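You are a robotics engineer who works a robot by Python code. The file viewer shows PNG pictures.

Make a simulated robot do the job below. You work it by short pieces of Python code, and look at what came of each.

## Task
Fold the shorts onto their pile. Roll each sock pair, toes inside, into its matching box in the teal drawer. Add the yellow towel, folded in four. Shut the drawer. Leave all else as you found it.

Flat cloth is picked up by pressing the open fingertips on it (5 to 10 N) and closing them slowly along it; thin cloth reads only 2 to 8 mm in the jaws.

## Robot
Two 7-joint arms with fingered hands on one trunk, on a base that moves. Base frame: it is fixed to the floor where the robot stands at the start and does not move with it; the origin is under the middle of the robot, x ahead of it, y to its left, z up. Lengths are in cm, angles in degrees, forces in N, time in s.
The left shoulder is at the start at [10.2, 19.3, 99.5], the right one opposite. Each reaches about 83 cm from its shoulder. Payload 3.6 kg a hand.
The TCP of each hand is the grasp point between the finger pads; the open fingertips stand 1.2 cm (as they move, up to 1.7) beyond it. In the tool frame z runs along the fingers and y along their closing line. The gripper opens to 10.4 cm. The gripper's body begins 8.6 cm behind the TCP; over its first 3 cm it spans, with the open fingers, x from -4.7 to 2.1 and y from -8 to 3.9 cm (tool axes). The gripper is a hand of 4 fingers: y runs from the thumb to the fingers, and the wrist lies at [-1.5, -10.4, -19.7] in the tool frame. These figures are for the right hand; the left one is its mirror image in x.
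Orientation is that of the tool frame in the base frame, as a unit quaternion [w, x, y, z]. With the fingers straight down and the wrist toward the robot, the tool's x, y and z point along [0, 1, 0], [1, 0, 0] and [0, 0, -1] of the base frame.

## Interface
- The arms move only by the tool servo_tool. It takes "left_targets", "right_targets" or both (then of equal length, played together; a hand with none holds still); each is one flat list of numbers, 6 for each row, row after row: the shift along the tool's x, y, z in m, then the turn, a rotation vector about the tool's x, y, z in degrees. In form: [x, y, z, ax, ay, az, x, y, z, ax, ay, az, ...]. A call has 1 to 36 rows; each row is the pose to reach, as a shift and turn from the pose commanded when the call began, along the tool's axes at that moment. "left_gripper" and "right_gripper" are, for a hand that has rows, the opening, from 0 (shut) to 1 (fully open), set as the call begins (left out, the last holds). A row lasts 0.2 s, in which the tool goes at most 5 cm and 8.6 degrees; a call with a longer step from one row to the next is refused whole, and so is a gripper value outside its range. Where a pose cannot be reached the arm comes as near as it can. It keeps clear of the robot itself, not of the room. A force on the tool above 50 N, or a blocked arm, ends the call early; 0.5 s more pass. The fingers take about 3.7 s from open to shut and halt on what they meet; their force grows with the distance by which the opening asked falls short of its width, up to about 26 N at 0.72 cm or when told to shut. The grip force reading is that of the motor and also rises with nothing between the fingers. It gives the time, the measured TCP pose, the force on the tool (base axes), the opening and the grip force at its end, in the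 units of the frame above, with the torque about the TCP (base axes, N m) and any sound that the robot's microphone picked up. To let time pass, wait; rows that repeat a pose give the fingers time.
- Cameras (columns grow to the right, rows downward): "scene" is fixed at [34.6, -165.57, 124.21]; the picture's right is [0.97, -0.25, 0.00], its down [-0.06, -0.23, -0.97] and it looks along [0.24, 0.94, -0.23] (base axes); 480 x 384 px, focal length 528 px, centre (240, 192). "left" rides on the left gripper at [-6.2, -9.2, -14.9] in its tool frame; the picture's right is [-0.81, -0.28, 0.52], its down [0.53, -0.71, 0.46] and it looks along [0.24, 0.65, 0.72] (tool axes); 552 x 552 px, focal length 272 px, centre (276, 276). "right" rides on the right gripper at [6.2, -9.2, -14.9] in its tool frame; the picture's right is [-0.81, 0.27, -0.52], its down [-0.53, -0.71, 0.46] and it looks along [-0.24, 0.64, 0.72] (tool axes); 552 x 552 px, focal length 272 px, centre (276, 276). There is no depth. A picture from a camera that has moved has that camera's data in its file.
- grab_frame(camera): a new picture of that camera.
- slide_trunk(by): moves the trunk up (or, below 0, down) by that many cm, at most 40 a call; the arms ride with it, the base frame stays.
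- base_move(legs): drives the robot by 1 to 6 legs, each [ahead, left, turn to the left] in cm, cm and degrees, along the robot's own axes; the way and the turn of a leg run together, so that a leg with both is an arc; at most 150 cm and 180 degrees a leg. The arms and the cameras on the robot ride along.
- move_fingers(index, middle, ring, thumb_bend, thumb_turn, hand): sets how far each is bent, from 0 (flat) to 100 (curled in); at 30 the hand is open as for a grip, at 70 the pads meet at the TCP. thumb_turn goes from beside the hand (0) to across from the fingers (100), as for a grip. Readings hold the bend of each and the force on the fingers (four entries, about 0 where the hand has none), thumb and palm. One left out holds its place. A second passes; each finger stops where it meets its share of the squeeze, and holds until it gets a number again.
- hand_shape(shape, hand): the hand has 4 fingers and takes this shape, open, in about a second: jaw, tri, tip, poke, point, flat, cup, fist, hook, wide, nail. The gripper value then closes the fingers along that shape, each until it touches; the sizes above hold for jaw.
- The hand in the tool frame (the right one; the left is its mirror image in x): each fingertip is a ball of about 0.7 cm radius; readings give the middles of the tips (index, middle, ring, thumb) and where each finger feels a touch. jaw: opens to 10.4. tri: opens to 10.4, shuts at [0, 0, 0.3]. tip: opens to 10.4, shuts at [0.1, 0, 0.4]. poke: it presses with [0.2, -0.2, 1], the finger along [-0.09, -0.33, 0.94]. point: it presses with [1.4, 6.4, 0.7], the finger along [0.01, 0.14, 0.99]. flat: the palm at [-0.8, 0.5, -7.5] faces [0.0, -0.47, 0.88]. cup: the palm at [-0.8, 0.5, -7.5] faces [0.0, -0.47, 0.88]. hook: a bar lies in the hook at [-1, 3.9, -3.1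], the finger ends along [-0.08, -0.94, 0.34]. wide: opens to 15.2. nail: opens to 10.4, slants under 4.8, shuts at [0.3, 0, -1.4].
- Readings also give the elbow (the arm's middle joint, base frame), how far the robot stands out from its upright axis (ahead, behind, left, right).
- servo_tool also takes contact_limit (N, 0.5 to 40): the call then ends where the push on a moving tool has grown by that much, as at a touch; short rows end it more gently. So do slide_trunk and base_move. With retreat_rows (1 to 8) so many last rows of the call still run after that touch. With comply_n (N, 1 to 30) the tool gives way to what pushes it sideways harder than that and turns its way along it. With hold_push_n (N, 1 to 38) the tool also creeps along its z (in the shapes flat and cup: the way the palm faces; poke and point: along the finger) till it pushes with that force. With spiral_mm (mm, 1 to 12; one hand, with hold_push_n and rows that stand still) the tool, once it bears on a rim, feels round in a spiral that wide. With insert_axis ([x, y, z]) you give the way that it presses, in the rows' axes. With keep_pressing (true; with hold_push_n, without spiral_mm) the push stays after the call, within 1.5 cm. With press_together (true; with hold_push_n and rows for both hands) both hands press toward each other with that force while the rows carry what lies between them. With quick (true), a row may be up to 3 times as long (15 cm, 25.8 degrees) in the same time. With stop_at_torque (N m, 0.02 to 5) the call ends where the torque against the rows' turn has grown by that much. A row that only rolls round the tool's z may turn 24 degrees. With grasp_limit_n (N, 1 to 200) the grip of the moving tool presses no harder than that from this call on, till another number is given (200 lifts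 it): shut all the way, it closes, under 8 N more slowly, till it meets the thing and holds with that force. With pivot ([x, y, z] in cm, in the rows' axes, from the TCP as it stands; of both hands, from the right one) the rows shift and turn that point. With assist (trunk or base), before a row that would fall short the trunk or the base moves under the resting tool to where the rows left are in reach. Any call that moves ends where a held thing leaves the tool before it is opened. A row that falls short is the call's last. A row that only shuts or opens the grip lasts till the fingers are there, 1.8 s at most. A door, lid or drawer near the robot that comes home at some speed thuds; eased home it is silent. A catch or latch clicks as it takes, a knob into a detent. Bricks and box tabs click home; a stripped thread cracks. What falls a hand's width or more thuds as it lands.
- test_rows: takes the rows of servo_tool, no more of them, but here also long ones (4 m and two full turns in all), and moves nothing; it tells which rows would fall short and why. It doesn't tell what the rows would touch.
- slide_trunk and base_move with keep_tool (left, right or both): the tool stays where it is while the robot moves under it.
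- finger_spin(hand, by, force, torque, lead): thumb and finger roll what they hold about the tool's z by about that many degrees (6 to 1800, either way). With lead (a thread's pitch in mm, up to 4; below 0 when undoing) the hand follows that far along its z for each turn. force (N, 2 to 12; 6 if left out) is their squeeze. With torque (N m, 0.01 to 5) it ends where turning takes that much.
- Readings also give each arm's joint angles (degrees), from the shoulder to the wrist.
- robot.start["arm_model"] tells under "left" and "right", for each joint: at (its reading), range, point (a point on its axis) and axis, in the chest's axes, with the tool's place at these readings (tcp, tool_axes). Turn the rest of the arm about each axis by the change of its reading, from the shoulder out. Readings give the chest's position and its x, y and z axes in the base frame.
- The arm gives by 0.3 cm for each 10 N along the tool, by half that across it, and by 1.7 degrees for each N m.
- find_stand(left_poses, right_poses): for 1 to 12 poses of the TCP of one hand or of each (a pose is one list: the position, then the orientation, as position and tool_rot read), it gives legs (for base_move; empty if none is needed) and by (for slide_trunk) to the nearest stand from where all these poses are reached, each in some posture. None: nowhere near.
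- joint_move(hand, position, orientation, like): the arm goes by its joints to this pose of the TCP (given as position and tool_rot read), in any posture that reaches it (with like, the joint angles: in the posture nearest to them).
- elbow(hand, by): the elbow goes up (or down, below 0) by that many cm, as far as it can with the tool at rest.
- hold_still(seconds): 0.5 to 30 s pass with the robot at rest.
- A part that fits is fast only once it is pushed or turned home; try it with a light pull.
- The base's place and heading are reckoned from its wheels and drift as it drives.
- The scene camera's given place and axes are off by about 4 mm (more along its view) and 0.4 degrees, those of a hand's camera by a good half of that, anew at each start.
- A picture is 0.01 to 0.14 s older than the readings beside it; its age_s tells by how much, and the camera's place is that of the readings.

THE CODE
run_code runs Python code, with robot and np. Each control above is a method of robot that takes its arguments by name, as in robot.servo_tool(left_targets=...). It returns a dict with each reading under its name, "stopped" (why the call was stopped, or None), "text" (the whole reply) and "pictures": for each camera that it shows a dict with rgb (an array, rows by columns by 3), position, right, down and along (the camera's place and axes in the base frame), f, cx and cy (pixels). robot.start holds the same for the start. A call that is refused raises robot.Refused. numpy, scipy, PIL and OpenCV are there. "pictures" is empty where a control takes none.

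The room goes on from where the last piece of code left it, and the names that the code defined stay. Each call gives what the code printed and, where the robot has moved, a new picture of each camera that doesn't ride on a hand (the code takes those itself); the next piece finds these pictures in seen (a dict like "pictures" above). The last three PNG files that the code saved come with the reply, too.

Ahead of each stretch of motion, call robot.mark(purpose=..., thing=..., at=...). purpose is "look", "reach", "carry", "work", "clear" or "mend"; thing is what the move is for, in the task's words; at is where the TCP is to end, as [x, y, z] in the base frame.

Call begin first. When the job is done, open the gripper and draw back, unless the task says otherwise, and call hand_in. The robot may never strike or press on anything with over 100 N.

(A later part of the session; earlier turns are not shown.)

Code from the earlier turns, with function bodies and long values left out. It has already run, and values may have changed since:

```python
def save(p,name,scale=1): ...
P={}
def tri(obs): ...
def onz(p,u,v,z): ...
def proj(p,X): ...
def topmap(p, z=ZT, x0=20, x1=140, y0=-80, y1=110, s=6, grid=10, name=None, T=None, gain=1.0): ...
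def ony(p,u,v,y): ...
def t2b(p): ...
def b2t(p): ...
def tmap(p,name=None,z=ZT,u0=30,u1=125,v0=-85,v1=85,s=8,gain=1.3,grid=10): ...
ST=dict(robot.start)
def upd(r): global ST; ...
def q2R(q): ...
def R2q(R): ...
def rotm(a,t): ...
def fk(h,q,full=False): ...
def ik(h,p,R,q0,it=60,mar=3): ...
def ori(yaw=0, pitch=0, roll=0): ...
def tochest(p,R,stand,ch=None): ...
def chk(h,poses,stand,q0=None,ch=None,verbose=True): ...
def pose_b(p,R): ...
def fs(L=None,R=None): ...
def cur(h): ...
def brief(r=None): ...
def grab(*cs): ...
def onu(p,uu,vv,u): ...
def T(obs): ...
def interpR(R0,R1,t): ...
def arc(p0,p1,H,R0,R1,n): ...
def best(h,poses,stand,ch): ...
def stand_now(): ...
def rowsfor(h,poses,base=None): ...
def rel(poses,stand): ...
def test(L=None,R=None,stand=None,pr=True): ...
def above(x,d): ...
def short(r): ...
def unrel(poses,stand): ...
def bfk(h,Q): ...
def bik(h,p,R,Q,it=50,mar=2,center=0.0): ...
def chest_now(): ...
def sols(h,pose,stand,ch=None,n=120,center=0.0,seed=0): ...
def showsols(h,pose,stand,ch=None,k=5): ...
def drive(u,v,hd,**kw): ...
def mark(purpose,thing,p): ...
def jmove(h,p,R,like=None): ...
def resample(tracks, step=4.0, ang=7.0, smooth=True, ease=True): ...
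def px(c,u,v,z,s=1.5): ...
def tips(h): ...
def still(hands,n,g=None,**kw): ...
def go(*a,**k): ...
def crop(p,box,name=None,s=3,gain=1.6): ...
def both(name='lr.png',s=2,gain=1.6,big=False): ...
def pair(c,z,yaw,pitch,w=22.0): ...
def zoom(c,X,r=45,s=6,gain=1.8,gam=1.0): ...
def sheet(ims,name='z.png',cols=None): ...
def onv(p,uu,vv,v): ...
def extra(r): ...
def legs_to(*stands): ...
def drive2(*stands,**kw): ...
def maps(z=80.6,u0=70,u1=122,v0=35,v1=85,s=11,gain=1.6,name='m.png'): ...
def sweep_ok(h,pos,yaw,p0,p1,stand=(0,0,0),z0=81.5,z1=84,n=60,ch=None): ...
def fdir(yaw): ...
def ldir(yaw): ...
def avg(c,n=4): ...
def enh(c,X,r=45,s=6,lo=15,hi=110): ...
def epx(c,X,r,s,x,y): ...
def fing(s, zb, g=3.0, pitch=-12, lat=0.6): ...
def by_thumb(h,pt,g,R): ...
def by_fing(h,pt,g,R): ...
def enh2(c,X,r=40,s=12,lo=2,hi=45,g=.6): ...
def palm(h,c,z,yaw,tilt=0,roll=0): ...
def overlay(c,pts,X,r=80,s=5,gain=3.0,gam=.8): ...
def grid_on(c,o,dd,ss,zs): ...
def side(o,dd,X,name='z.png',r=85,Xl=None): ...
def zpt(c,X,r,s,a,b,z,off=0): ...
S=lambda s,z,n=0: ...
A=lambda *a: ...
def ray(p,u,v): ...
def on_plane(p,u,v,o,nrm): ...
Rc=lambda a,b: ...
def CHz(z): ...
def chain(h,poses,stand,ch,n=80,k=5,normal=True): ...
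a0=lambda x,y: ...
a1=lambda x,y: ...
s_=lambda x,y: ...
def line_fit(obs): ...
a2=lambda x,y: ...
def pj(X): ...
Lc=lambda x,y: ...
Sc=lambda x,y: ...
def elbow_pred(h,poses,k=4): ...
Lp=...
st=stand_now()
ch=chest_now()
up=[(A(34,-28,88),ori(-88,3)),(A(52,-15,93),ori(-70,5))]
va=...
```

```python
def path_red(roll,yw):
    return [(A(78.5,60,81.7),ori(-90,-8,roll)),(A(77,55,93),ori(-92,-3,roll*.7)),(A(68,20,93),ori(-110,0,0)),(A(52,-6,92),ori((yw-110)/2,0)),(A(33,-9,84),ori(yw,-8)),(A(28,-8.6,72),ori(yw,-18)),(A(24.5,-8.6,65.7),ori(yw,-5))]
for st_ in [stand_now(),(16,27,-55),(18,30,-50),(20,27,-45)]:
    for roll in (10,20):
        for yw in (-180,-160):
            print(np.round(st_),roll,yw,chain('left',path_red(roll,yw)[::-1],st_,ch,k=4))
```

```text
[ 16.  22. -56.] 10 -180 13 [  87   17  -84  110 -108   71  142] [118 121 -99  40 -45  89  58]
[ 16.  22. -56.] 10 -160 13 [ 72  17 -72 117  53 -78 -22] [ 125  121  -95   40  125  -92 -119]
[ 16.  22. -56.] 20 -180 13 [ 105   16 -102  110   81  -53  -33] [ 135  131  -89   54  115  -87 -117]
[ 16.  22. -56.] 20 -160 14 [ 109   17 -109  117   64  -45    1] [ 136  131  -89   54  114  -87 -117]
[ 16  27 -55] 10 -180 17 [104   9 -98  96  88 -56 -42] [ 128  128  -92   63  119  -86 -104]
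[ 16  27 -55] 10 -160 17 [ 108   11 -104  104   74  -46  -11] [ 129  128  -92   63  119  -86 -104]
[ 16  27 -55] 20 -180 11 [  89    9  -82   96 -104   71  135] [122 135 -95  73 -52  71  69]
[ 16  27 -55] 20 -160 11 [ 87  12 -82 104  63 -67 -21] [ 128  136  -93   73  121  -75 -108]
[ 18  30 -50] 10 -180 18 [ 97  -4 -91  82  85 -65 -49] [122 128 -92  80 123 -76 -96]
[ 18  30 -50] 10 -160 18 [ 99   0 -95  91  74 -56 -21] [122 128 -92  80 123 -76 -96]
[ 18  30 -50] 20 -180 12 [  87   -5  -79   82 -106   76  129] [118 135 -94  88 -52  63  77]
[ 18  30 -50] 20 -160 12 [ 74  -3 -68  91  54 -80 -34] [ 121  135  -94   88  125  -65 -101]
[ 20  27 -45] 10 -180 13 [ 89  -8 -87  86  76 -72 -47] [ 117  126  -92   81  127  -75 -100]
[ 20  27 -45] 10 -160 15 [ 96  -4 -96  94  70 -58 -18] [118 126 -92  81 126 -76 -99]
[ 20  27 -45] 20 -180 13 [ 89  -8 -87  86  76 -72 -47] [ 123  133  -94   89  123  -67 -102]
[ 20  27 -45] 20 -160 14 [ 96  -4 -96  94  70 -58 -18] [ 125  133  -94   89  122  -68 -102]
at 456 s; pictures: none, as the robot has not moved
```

```python
va=[(A(35,-27,88),ori(-92,3)),(A(54,-12,93),ori(-95,4)),(A(69,20,94),ori(-95,3,4)),(A(77,48,93),ori(-92,0,10)),(A(78.3,59,89.5),ori(-90,-6,12))]
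rest=path_red(12,-180)
print(short(test(va+rest,None,pr=False)))
mark('reach','red sock pair',A(78.5,60,81.8))
go(L=va,gl=0.50,step=4)
print(tips('left'),b2t(ST['left_elbow']))
avg('left');avg('scene')
tmap(P['left'],name='m.png',z=82.5,u0=62,u1=96,v0=46,v1=80,s=24,gain=1.7,grid=5)
sheet([zoom('left',[79,63,82],r=100,s=4,gain=1.8),zoom('scene',[79,63,84],r=25,s=16,gain=1.8)],'z.png')
```

```text
every row is in reach
t=462.5 stopped=None
 l p=[78.6 58.8 89.4] y=[ 0.02 -0.99 -0.1 ] z=[ 0.21  0.1  -0.97] F=[-0.6 -0.5 -0.1] gap=5.09 grip=0.1 ff=[0.0, 0.0, 0.1, 0.0, 0.1, 0.1] q=[ 127  123  -72   44  110 -103 -111]
 r p=[  5. -30.  85.] y=[ 0.93 -0.    0.38] z=[ 0.38 -0.   -0.93] F=[ 0.3 -0.2 -0.1] gap=2.43 grip=0.2 ff=[0.0, 0.0, 0.0, 0.0, 0.0, 0.0] q=[ 23 135 -51 111  43  62  32]
[[78.2 55.4 88.6]
 [79.7 55.5 88.9]
 [81.4 55.4 89.7]
 [78.5 62.1 89.4]] [ 51.27376853  52.54798437 104.6       ]
at 462 s; pictures: scene, m.png, z.png
```

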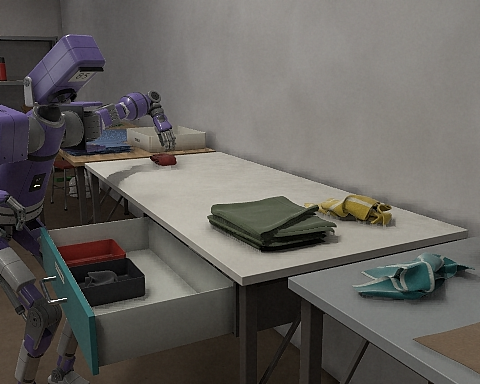

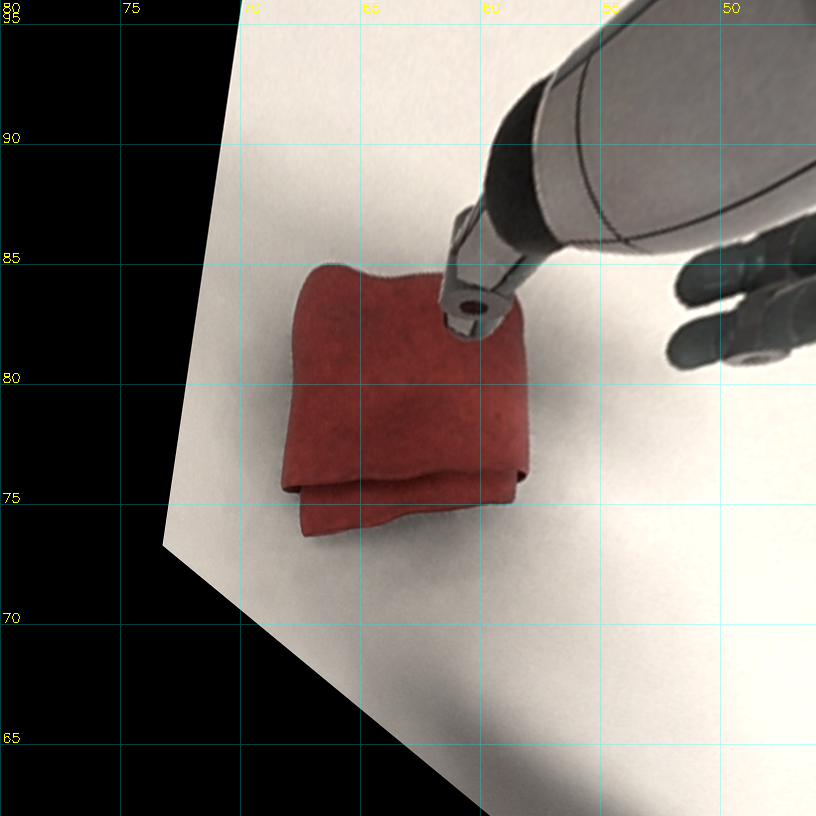

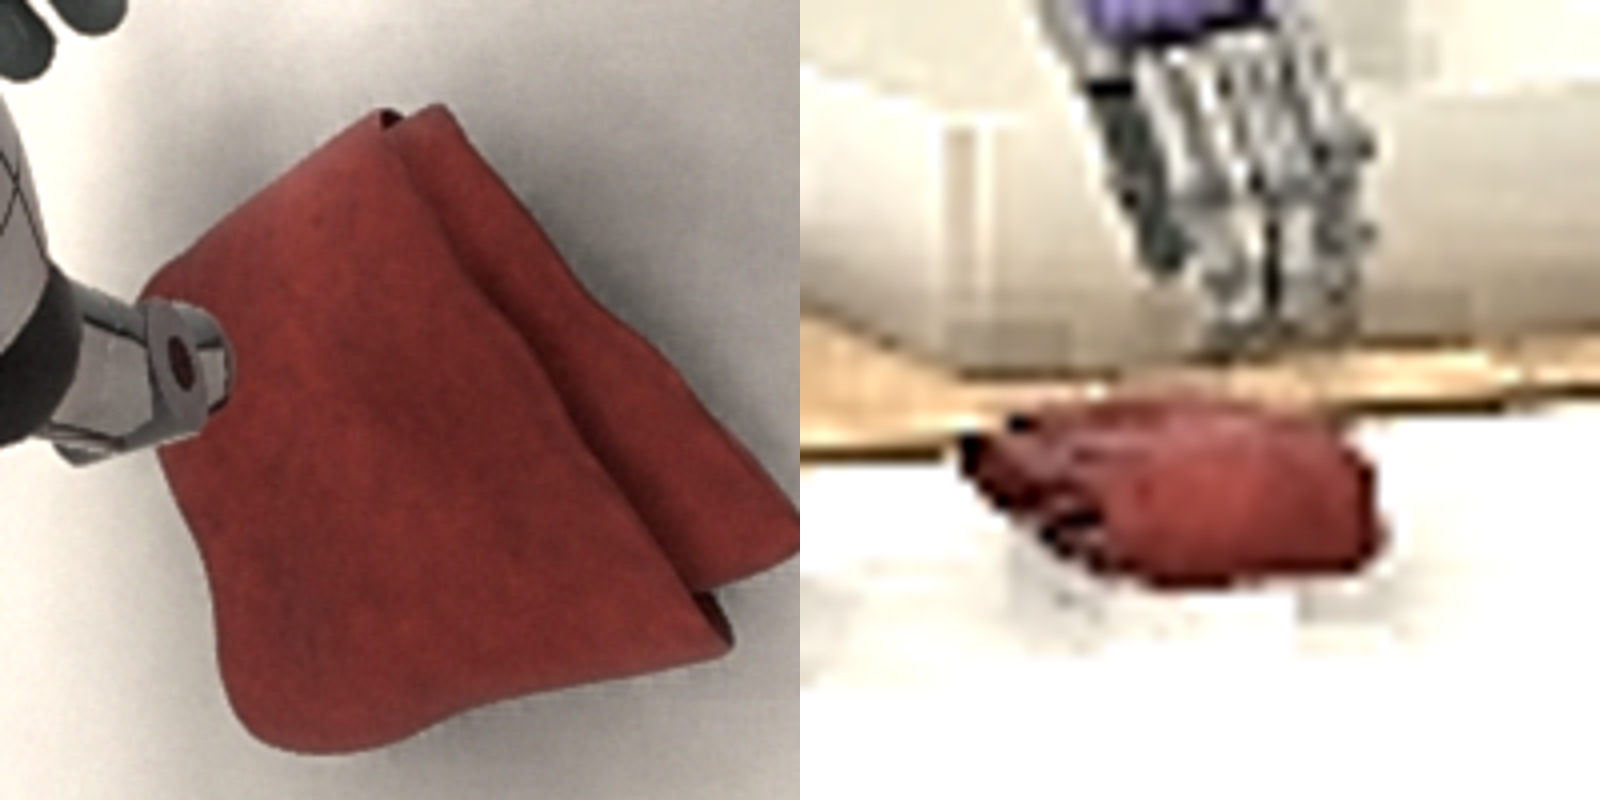

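```python
Rk=ori(-90,-8,11)
go(L=[(A(78.7,59.8,86.6),ori(-90,-7,11)),(A(78.7,60.1,83.6),Rk)],step=2,show=False)
go(L=[(A(78.7,60.1,81.9),Rk)],step=0.6,contact_limit=4)
print(tips('left'))
r=still(['left'],10,g=0,hold_push_n=5,grasp_limit_n=16);brief(r)
print(tips('left'))
avg('left');avg('scene')
sheet([zoom('left',[79,63,82],r=100,s=4,gain=1.8),zoom('scene',[79,63,84],r=25,s=16,gain=1.8)],'z.png')
```

```text
>> stopped in row 4 (left hand): the force on the tool changed by as much as was asked; the commanded pose now lies on the row's line, as far along as the tool got
t=465.6 stopped=stopped in row 4 (left hand): the force on the tool changed by as much as was asked; the commanded pose now lies on the row's line, as far along as the tool got
 l p=[78.7 60.1 82.3] y=[ 0.02 -0.99 -0.14] z=[ 0.19  0.15 -0.97] F=[-0.5 -0.7  3.8] gap=5.28 grip=0.1 ff=[0.0, 0.0, 0.1, 0.1, 0.0, 0.0] q=[ 136  122  -85   41  107  -98 -116]
 r p=[  5. -30.  85.] y=[ 0.93 -0.    0.38] z=[ 0.38 -0.   -0.93] F=[ 0.6 -0.  -0.1] gap=2.43 grip=0.0 ff=[0.1, 0.0, 0.0, 0.1, 0.0, 0.0] q=[ 23 135 -51 111  43  62  32]
[[78.2 56.8 81.3]
 [79.8 56.8 81.6]
 [81.5 56.7 82.3]
 [78.8 63.5 82.5]]
   >> left_mean force: [-0.91, 0.31, 5.47]
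   >> right_mean force: [0.39, 0.02, -0.22]
t=469.9 stopped=None
 l p=[78.7 60.2 82.4] y=[ 0.02 -0.99 -0.14] z=[ 0.19  0.15 -0.97] F=[-0.5  0.4  5.2] gap=0.00 grip=16.4 ff=[0.1, 0.0, 0.0, 0.0, 0.0, 0.0] q=[ 136  122  -85   41  107  -98 -116]
 r p=[  5. -30.  85.] y=[ 0.93 -0.    0.38] z=[ 0.38 -0.   -0.93] F=[ 0.5 -0.1 -0.2] gap=2.43 grip=0.1 ff=[0.0, 0.0, 0.0, 0.0, 0.0, 0.0] q=[ 23 135 -51 111  43  62  32]
[[78.1 60.2 81.9]
 [80.  60.3 82.2]
 [81.5 60.1 82.8]
 [78.9 62.6 82.4]]
at 470 s; pictures: scene, z.png
```

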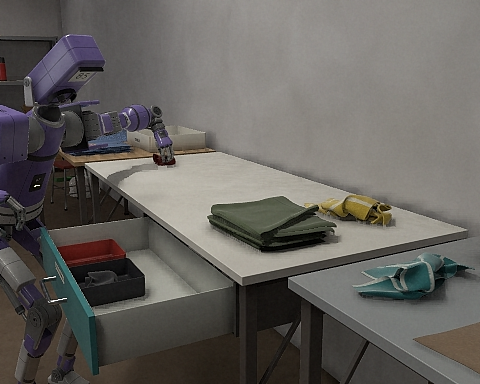

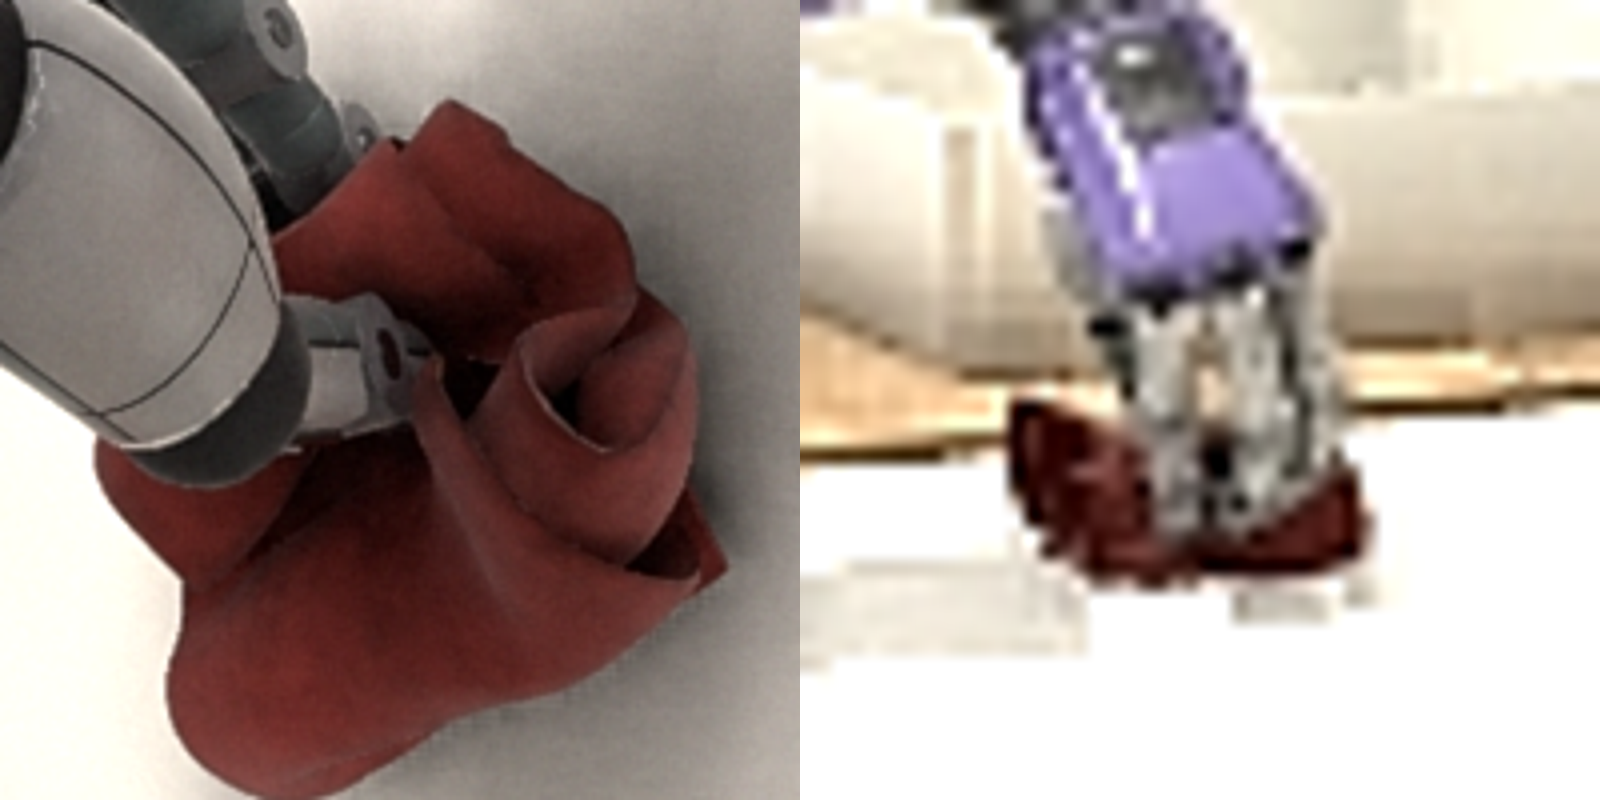

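```python
Lp=[(A(78.5,61,88),ori(-90,-6,10)),(A(77,55,94),ori(-92,-3,8)),(A(68,20,95),ori(-110,0,0)),(A(52,-6,94),ori(-145,0)),(A(37,-9,87),ori(-172,-6)),(A(29,-8.6,78),ori(-180,-12))]
fin=[(A(27,-8.6,72),ori(-180,-18)),(A(24.5,-8.6,65.7),ori(-180,-5))]
print(short(test(Lp+fin,None,pr=False)))
mark('carry','red sock pair',A(24.5,-8.6,65.8))
go(L=Lp,step=3.2)
print(tips('left'),b2t(ST['left_elbow']));elbow_pred('left',fin)
avg('right');avg('left');avg('scene')
sheet([zoom('left',[28,-8.6,68],r=150,s=2,gain=2.0),zoom('right',[28,-8.6,72],r=75,s=4,gain=2.0),zoom('scene',[28,-8.6,72],r=37,s=8,gain=2.2)],'z.png')
```

```text
every row is in reach
t=477.6 stopped=None
 l p=[29.4 -8.9 78.4] y=[-0.98 -0.01 -0.2 ] z=[ 0.2  -0.01 -0.98] F=[-0.7 -0.  -0.2] gap=0.00 grip=16.1 ff=[0.0, 0.0, 0.0, 0.0, 0.1, 0.0] q=[111  20 -84 120  89 -75 -27]
 r p=[  5.  -29.9  85. ] y=[ 0.93 -0.    0.38] z=[ 0.38 -0.   -0.93] F=[ 0.3 -0.2 -0.2] gap=2.43 grip=0.0 ff=[0.0, 0.0, 0.0, 0.0, 0.0, 0.0] q=[ 23 135 -51 111  43  62  32]
[[ 29.4  -8.3  78.1]
 [ 29.5 -10.2  78. ]
 [ 29.4 -11.7  78.3]
 [ 31.7  -8.6  78.5]] [59.92553802  5.15265881 96.5       ]
[27.  -8.6 72. ] elb [57.  3. 94.] wr [ 31. -10.  94.] [108  13 -93 116  78 -74 -22] [0.]
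[24.5 -8.6 65.7] elb [57.  6. 89.] wr [ 33. -10.  86.] [ 97  17 -94 110  77 -61 -35] [0.]
at 478 s; pictures: scene, z.png
```

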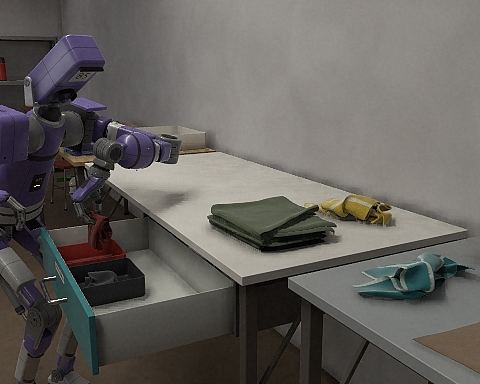

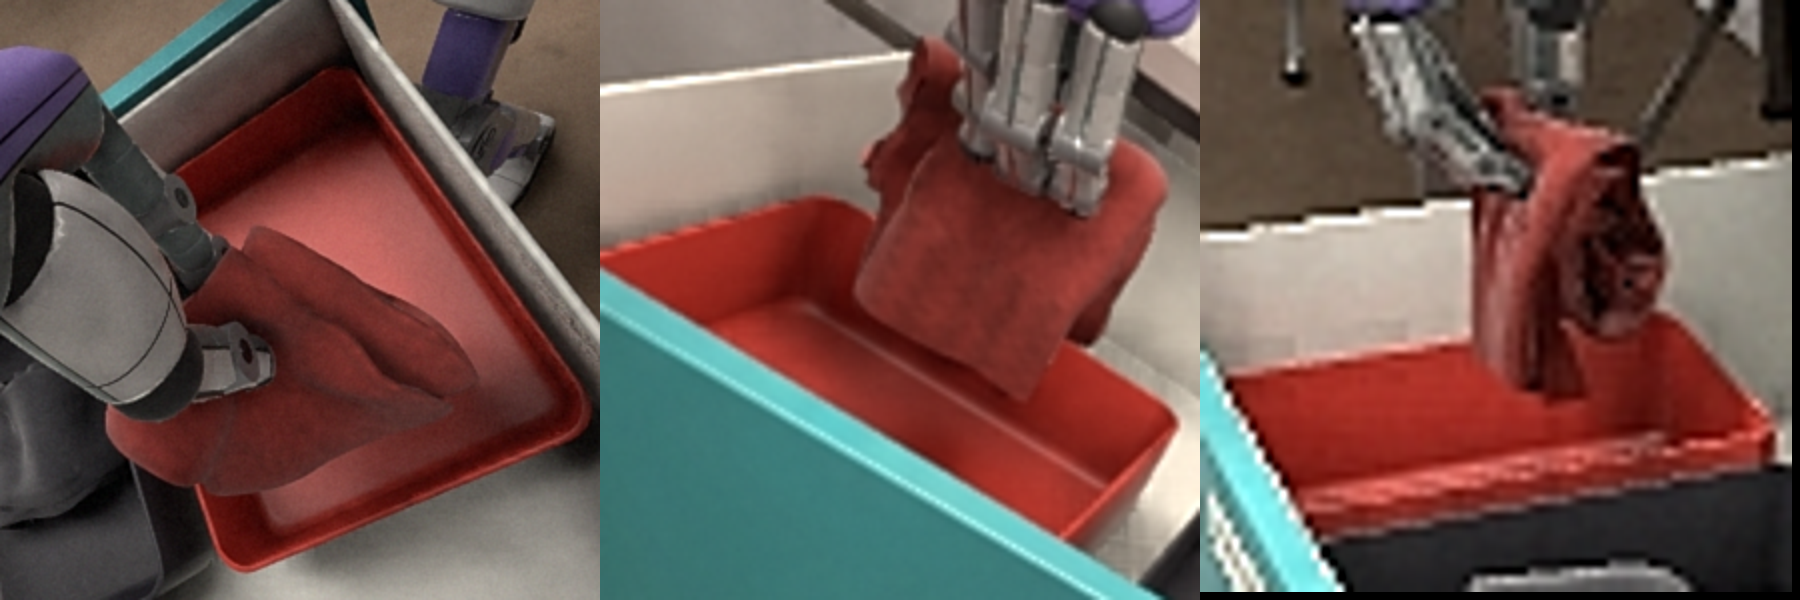

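```python
r=upd(robot.elbow(hand='left',by=8));extra(r);print(b2t(ST['left_elbow']))
fin=[(A(29.2,-9.0,74),ori(-180,-16)),(A(28.6,-9.0,71),ori(-180,-18)),(A(26.4,-9.0,68.3),ori(-180,-13)),(A(24.4,-9.0,65.8),ori(-180,-4))]
elbow_pred('left',fin)
go(L=fin[:2],step=1.6,ang=5,show=False)
go(L=fin[2:],step=0.8,ang=4,contact_limit=4)
print(tips('left'),b2t(ST['left_elbow']))
avg('right');avg('left');avg('scene')
sheet([zoom('left',[27,-8.6,65],r=133,s=3,gain=2.2),zoom('scene',[27,-8.6,68],r=40,s=10,gain=2.2)],'z.png')
```

```text
[ 60.20335285   4.16128657 104.7       ]
[29.2 -9.  74. ] elb [ 59.   3. 103.] wr [ 34. -10.  96.] [ 126   15 -106  117   92  -57  -25] [0.]
[28.6 -9.  71. ] elb [ 57.   1. 102.] wr [ 32. -10.  93.] [ 123   12 -109  115   87  -56  -23] [0.]
[26.4 -9.  68.3] elb [57.  2. 99.] wr [ 32. -10.  90.] [ 118   11 -110  112   85  -51  -25] [0.]
[24.4 -9.  65.8] elb [57.  3. 95.] wr [ 33. -10.  86.] [ 112   14 -110  109   87  -44  -34] [0.]
t=485.7 stopped=None
 l p=[24.4 -9.  65.9] y=[-1.   -0.   -0.07] z=[ 0.07  0.   -1.  ] F=[-0.  -0.5  2.7] gap=0.00 grip=16.5 ff=[0.0, 0.1, 0.1, 0.0, 0.0, 0.1] q=[ 112   14 -110  109   87  -44  -33]
 r p=[  5.  -29.9  85. ] y=[ 0.93 -0.    0.38] z=[ 0.38 -0.   -0.93] F=[ 0.1 -0.3 -0.2] gap=2.43 grip=0.0 ff=[0.0, 0.1, 0.0, 0.0, 0.0, 0.0] q=[ 23 135 -51 111  43  62  32]
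[[ 24.3  -8.4  65.6]
 [ 24.5 -10.3  65.5]
 [ 24.5 -11.9  65.8]
 [ 26.6  -8.8  65.7]] [57.33109214  2.89238216 95.4       ]
at 486 s; pictures: scene, z.png
```

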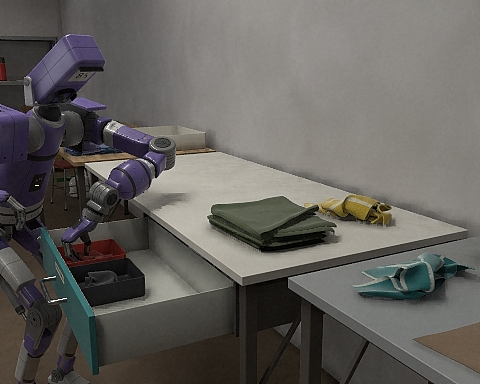

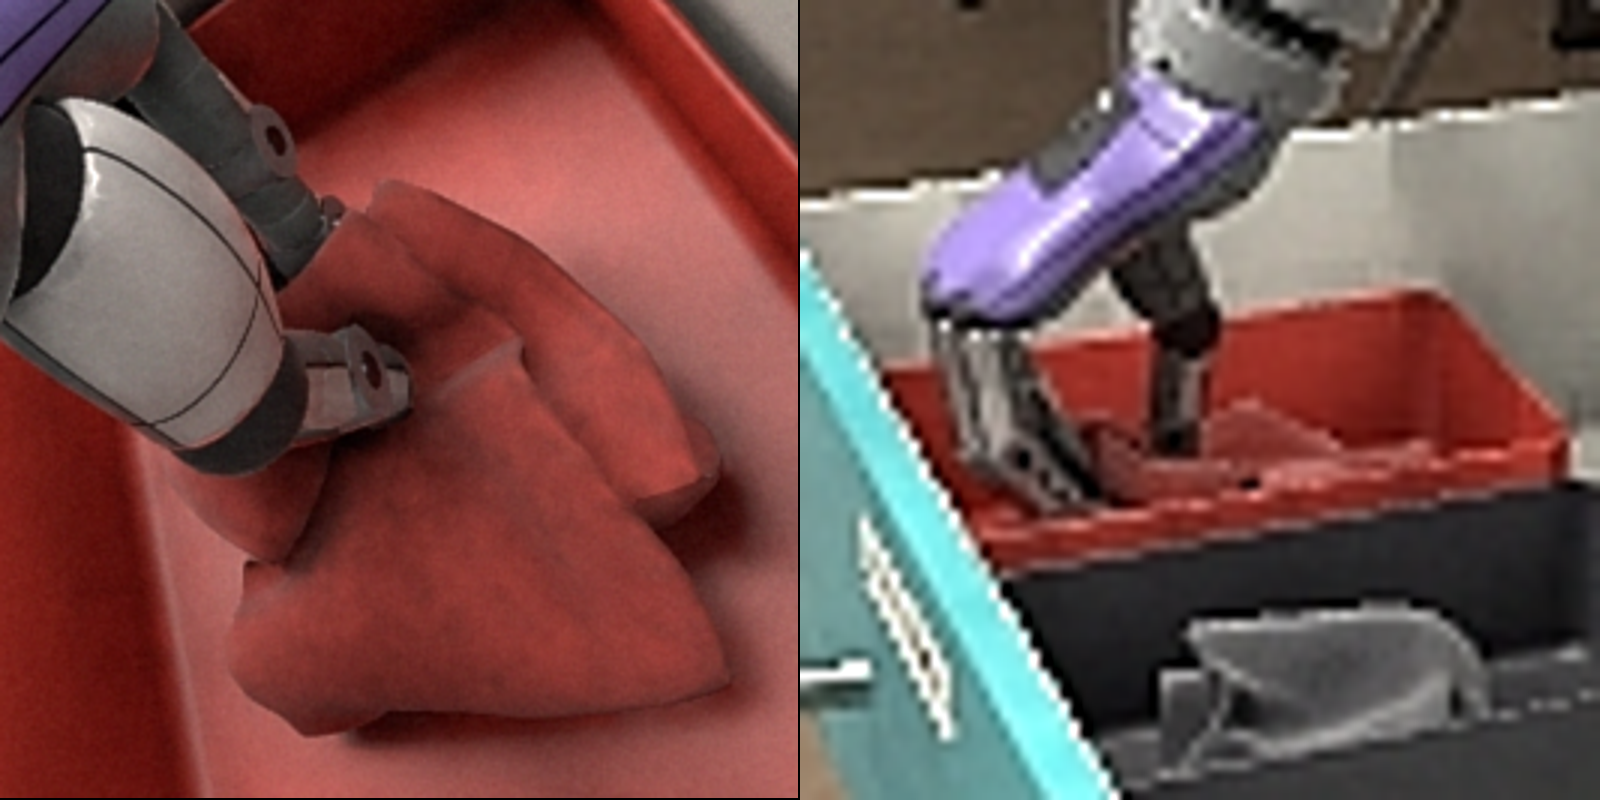

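```python
mark('clear','red sock pair',A(32,-12,84))
go(L=[(A(24.6,-9,66.1),ori(-180,-3)),(A(24.9,-9,66.6),ori(-180,-2)),(A(25.1,-9,67.6),ori(-180,0))],gl=0.40,step=0.25,show=False)
go(L=[(A(25.3,-9,72),ori(-180,0)),(A(27,-10,79),ori(-178,0))],step=2.5)
avg('right');avg('left',6);avg('scene')
sheet([zoom('left',[27,-9,65],r=100,s=4,gain=2.2),zoom('scene',[27,-16,67],r=40,s=10,gain=2.2)],'z.png')
both(big=True,gain=2)
```

```text
t=489.6 stopped=None
 l p=[ 27. -10.  79.] y=[-1.   -0.03  0.  ] z=[-0. -0. -1.] F=[-0.3 -0.2  0. ] gap=4.03 grip=0.1 ff=[0.1, 0.1, 0.0, 0.0, 0.0, 0.1] q=[123  22 -97 117 105 -51 -36]
 r p=[  5. -30.  85.] y=[ 0.93 -0.    0.38] z=[ 0.38 -0.   -0.93] F=[ 0.1 -0.2 -0.1] gap=2.43 grip=0.0 ff=[0.0, 0.0, 0.0, 0.1, 0.0, 0.1] q=[ 23 135 -51 111  43  62  32]
at 490 s; pictures: scene, z.png, lr.png
```

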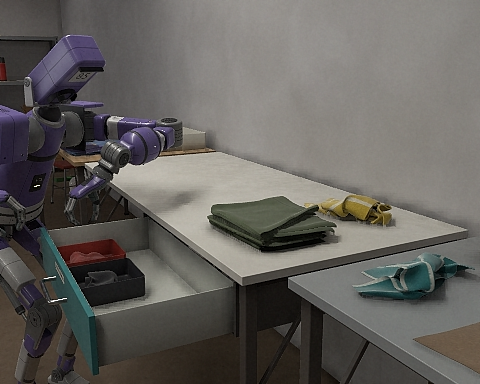

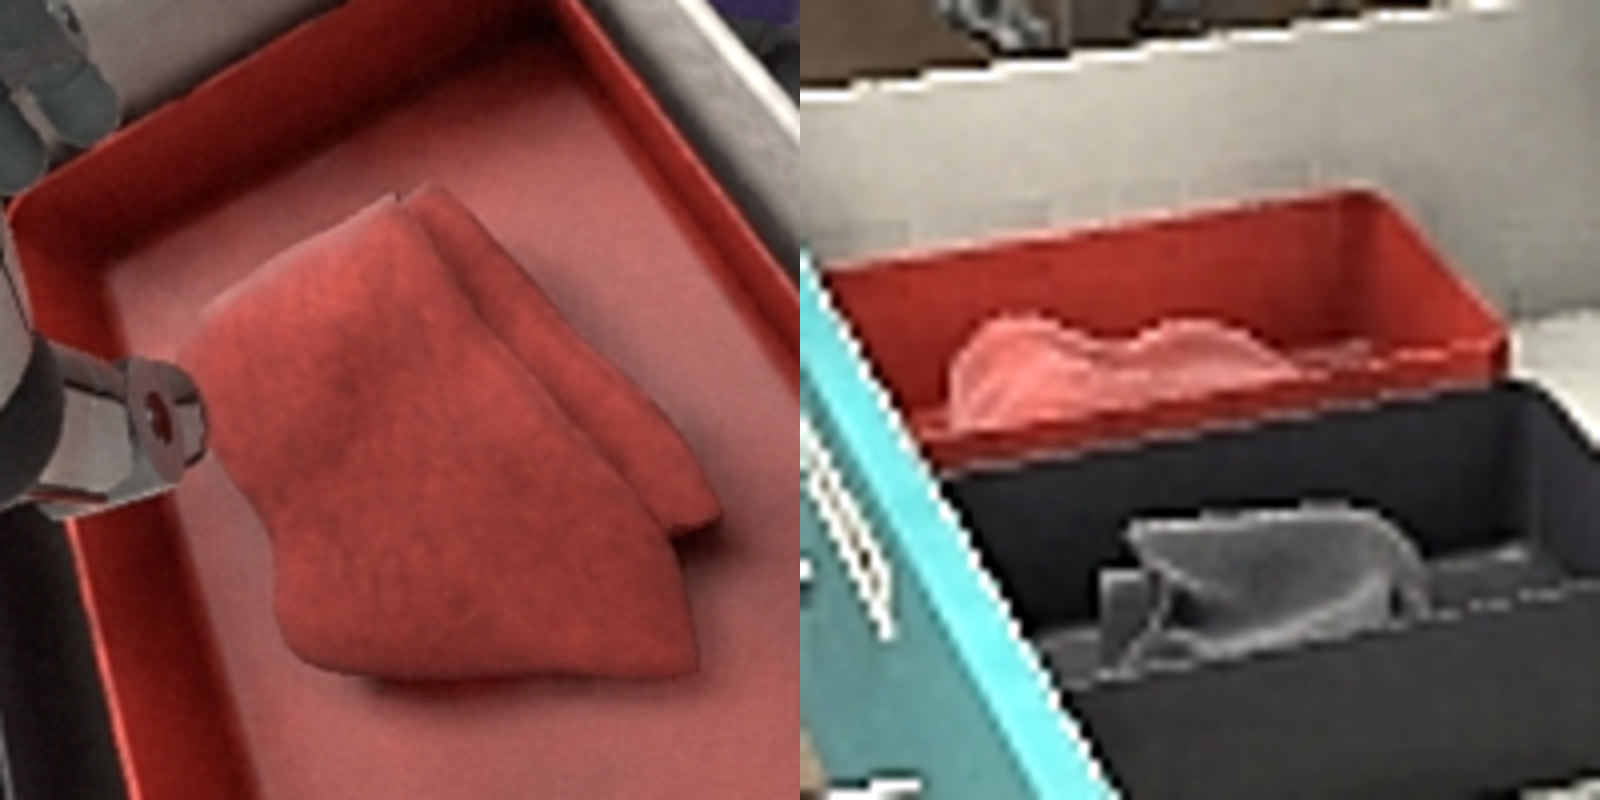

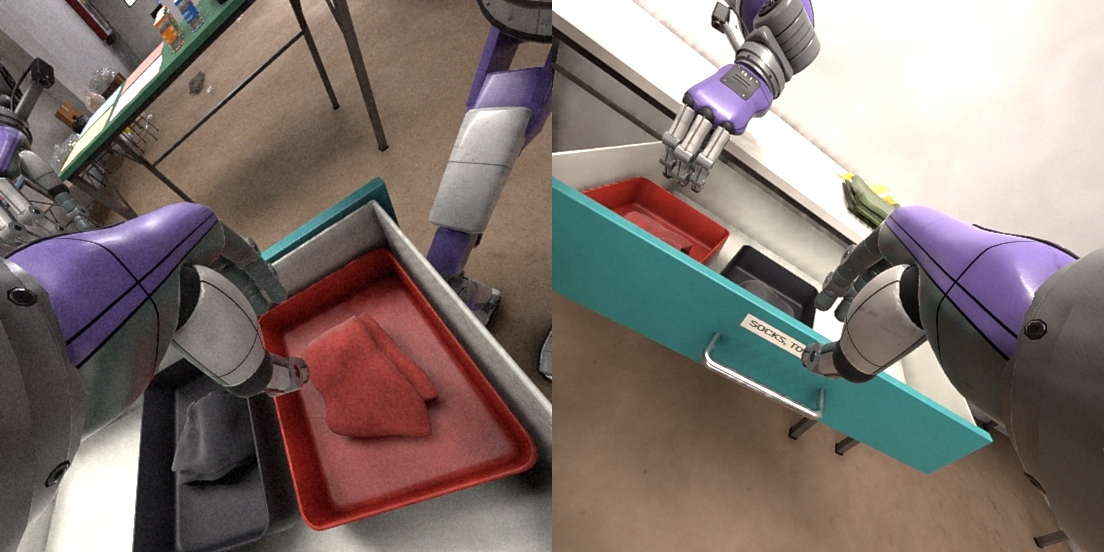

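```python
avg('scene',10);crop(P['scene'],(305,180,405,240),name='s.png',s=14,gain=1.4)
ch=chest_now()
for st_ in [(35,27,-12),(35,26,-22),(32,24,-30),(37,27,-5)]:
  for yw,pt,ro in [(-35,0,0),(-10,0,-15),(0,0,-20),(50,0,-20),(-60,0,0)]:
    print(st_,yw,chain('right',[(A(94,-32,90),ori(yw,pt,ro)),(A(94,-32,81.3),ori(yw,pt,ro))],st_,ch,k=2))
```

```text
(35, 27, -12) -35 43 [121  50 -65  55  59 -72  26] [111  51 -66  56  57 -62  30]
(35, 27, -12) -10 46 [119  51 -64  58  60 -69  -1] [110  51 -65  59  59 -59   2]
(35, 27, -12) 0 50 [120  53 -67  61  64 -65 -11] [110  53 -68  62  62 -55  -8]
(35, 27, -12) 50 none at 0 (0.5)
(35, 27, -12) -60 39 [131  46 -88  53  59 -76  58] [122  47 -88  54  56 -69  63]
(35, 26, -22) -35 41 [124  31 -67  43  58 -69  24] [115  32 -68  44  56 -61  27]
(35, 26, -22) -10 44 [126  33 -74  46  65 -64  -2] [117  33 -75  48  62 -56   1]
(35, 26, -22) 0 48 [122  34 -66  50  61 -64 -14] [113  35 -67  51  59 -55 -11]
(35, 26, -22) 50 none at 0 (2.1)
(35, 26, -22) -60 36 [132  25 -90  38  62 -73  54] [123  26 -90  40  58 -66  59]
(32, 24, -30) -35 none at 0 (1.8)
(32, 24, -30) -10 none at 0 (1.3)
(32, 24, -30) 0 none at 0 (0.6)
(32, 24, -30) 50 none at 0 (5.3)
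(32, 24, -30) -60 none at 0 (2.7)
(37, 27, -5) -35 40 [112  66 -56  69  59 -75  29] [101  67 -58  70  58 -63  34]
(37, 27, -5) -10 39 [102  63 -41  71  55 -76  -2] [ 91  64 -42  72  54 -64   3]
(37, 27, -5) 0 47 [109  68 -55  73  63 -68  -9] [ 99  69 -57  74  62 -56  -5]
(37, 27, -5) 50 38 [126  62 -74  40 111 -75 -86] [113  63 -71  41 116 -66 -91]
(37, 27, -5) -60 33 [ 137   63  -95   68 -119   78 -118] [ 127   64  -97   69 -122   68 -111]
at 490 s; pictures: s.png
```

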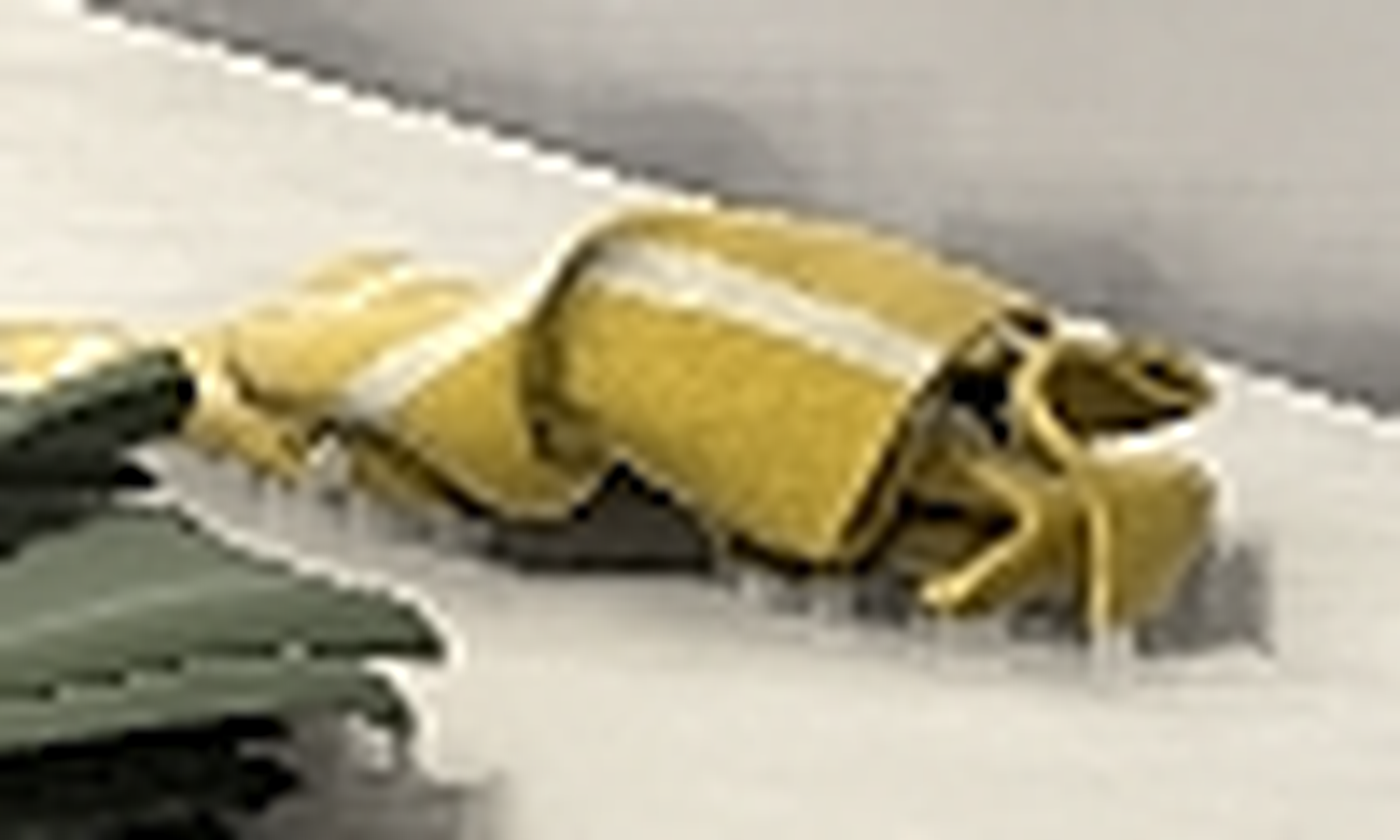

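```python
Lp=[(A(33,-13,89),ori(-160,4)),(A(46,-11,95),ori(-122,12)),(A(55.4,-6,97),ori(-95,18))]
Rp=[(A(8,-31,90),ori(-12,22)),(A(14,-32,95),ori(-35,20)),(A(20,-32,98),ori(-58,18))]
mark('reach','yellow towel',A(94,-32,82))
go(L=Lp,R=Rp,step=4,ang=8)
drive2((22,25.5,-38),(35.5,27,-11))
brief();print(b2t(ST['left_elbow']),b2t(ST['right_elbow']))
avg('left');avg('right');both(big=True,gain=1.4)
```

```text
t=492.7 stopped=None
 l p=[55.4 -5.9 97. ] y=[-0.08 -0.95  0.3 ] z=[-0.03 -0.3  -0.95] F=[-0.9 -0.4 -0.2] gap=4.03 grip=0.0 ff=[0.0, 0.1, 0.0, 0.1, 0.0, 0.0] q=[141  84 -85 137  89 -50  21]
 r p=[ 20.  -31.9  98. ] y=[ 0.5  -0.81  0.31] z=[ 0.16 -0.26 -0.95] F=[ 0.4 -0.2 -0.7] gap=2.43 grip=0.0 ff=[0.0, 0.0, 0.0, 0.1, 0.0, 0.0] q=[ 46 126   0 143  61 -42  84]
stand [ 35.2  27.1 -11.3] None
t=495.7 stopped=None
 l p=[83.2 35.4 97. ] y=[ 0.61 -0.73  0.31] z=[ 0.2  -0.23 -0.95] F=[-0.1 -0.8 -0.1] gap=4.07 grip=0.0 ff=[0.1, 0.0, 0.0, 0.0, 0.1, 0.0] q=[141  84 -85 137  89 -50  21]
 r p=[76.3 -8.  98. ] y=[ 0.93 -0.22  0.31] z=[ 0.3  -0.07 -0.95] F=[ 0.3 -0.2 -0.1] gap=2.43 grip=0.1 ff=[0.0, 0.0, 0.0, 0.0, 0.1, 0.0] q=[ 46 126   0 142  61 -42  84]
[ 60.16604833  73.04523686 105.7       ] [ 35.85710655 -18.20543628 122.6       ]
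at 496 s; pictures: scene, lr.png
```

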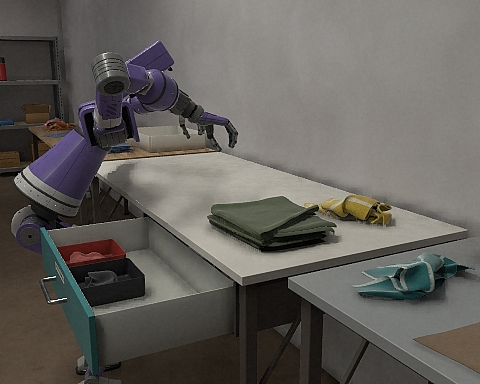

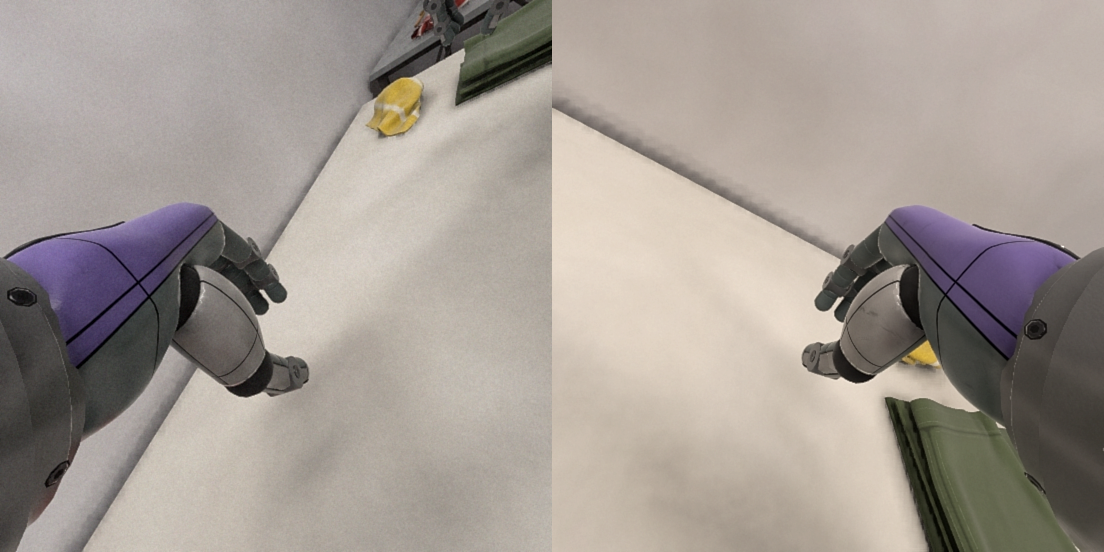

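```python
Rp=[(A(84,-20,97),ori(-40,12)),(A(89,-30,93),ori(-62,5))]
go(R=Rp,gr=0.33,step=3.5)
print(b2t(ST['right_elbow']))
avg('right');avg('left')
tmap(P['right'],name='m.png',z=80.8,u0=82,u1=122,v0=-68,v1=-22,s=22,gain=1.5,grid=5)
sheet([zoom('right',[100,-42,82],r=112,s=4,gain=1.5),zoom('left',[100,-42,82],r=45,s=10,gain=1.5)],'z.png')
```

```text
t=498.0 stopped=None
 l p=[83.2 35.4 97. ] y=[ 0.61 -0.73  0.31] z=[ 0.2  -0.23 -0.95] F=[ 0.  -0.7 -0.2] gap=4.07 grip=0.2 ff=[0.0, 0.0, 0.0, 0.1, 0.1, 0.0] q=[141  83 -84 137  89 -50  21]
 r p=[ 89. -30.  93.] y=[ 0.47 -0.88  0.08] z=[ 0.04 -0.07 -1.  ] F=[ 0.2 -0.  -0.3] gap=3.12 grip=0.0 ff=[0.0, 0.0, 0.1, 0.0, 0.0, 0.0] q=[ -6 136  24  81  84 -57  81]
[ 53.99307435 -17.59170038 119.2       ]
at 498 s; pictures: scene, m.png, z.png
```

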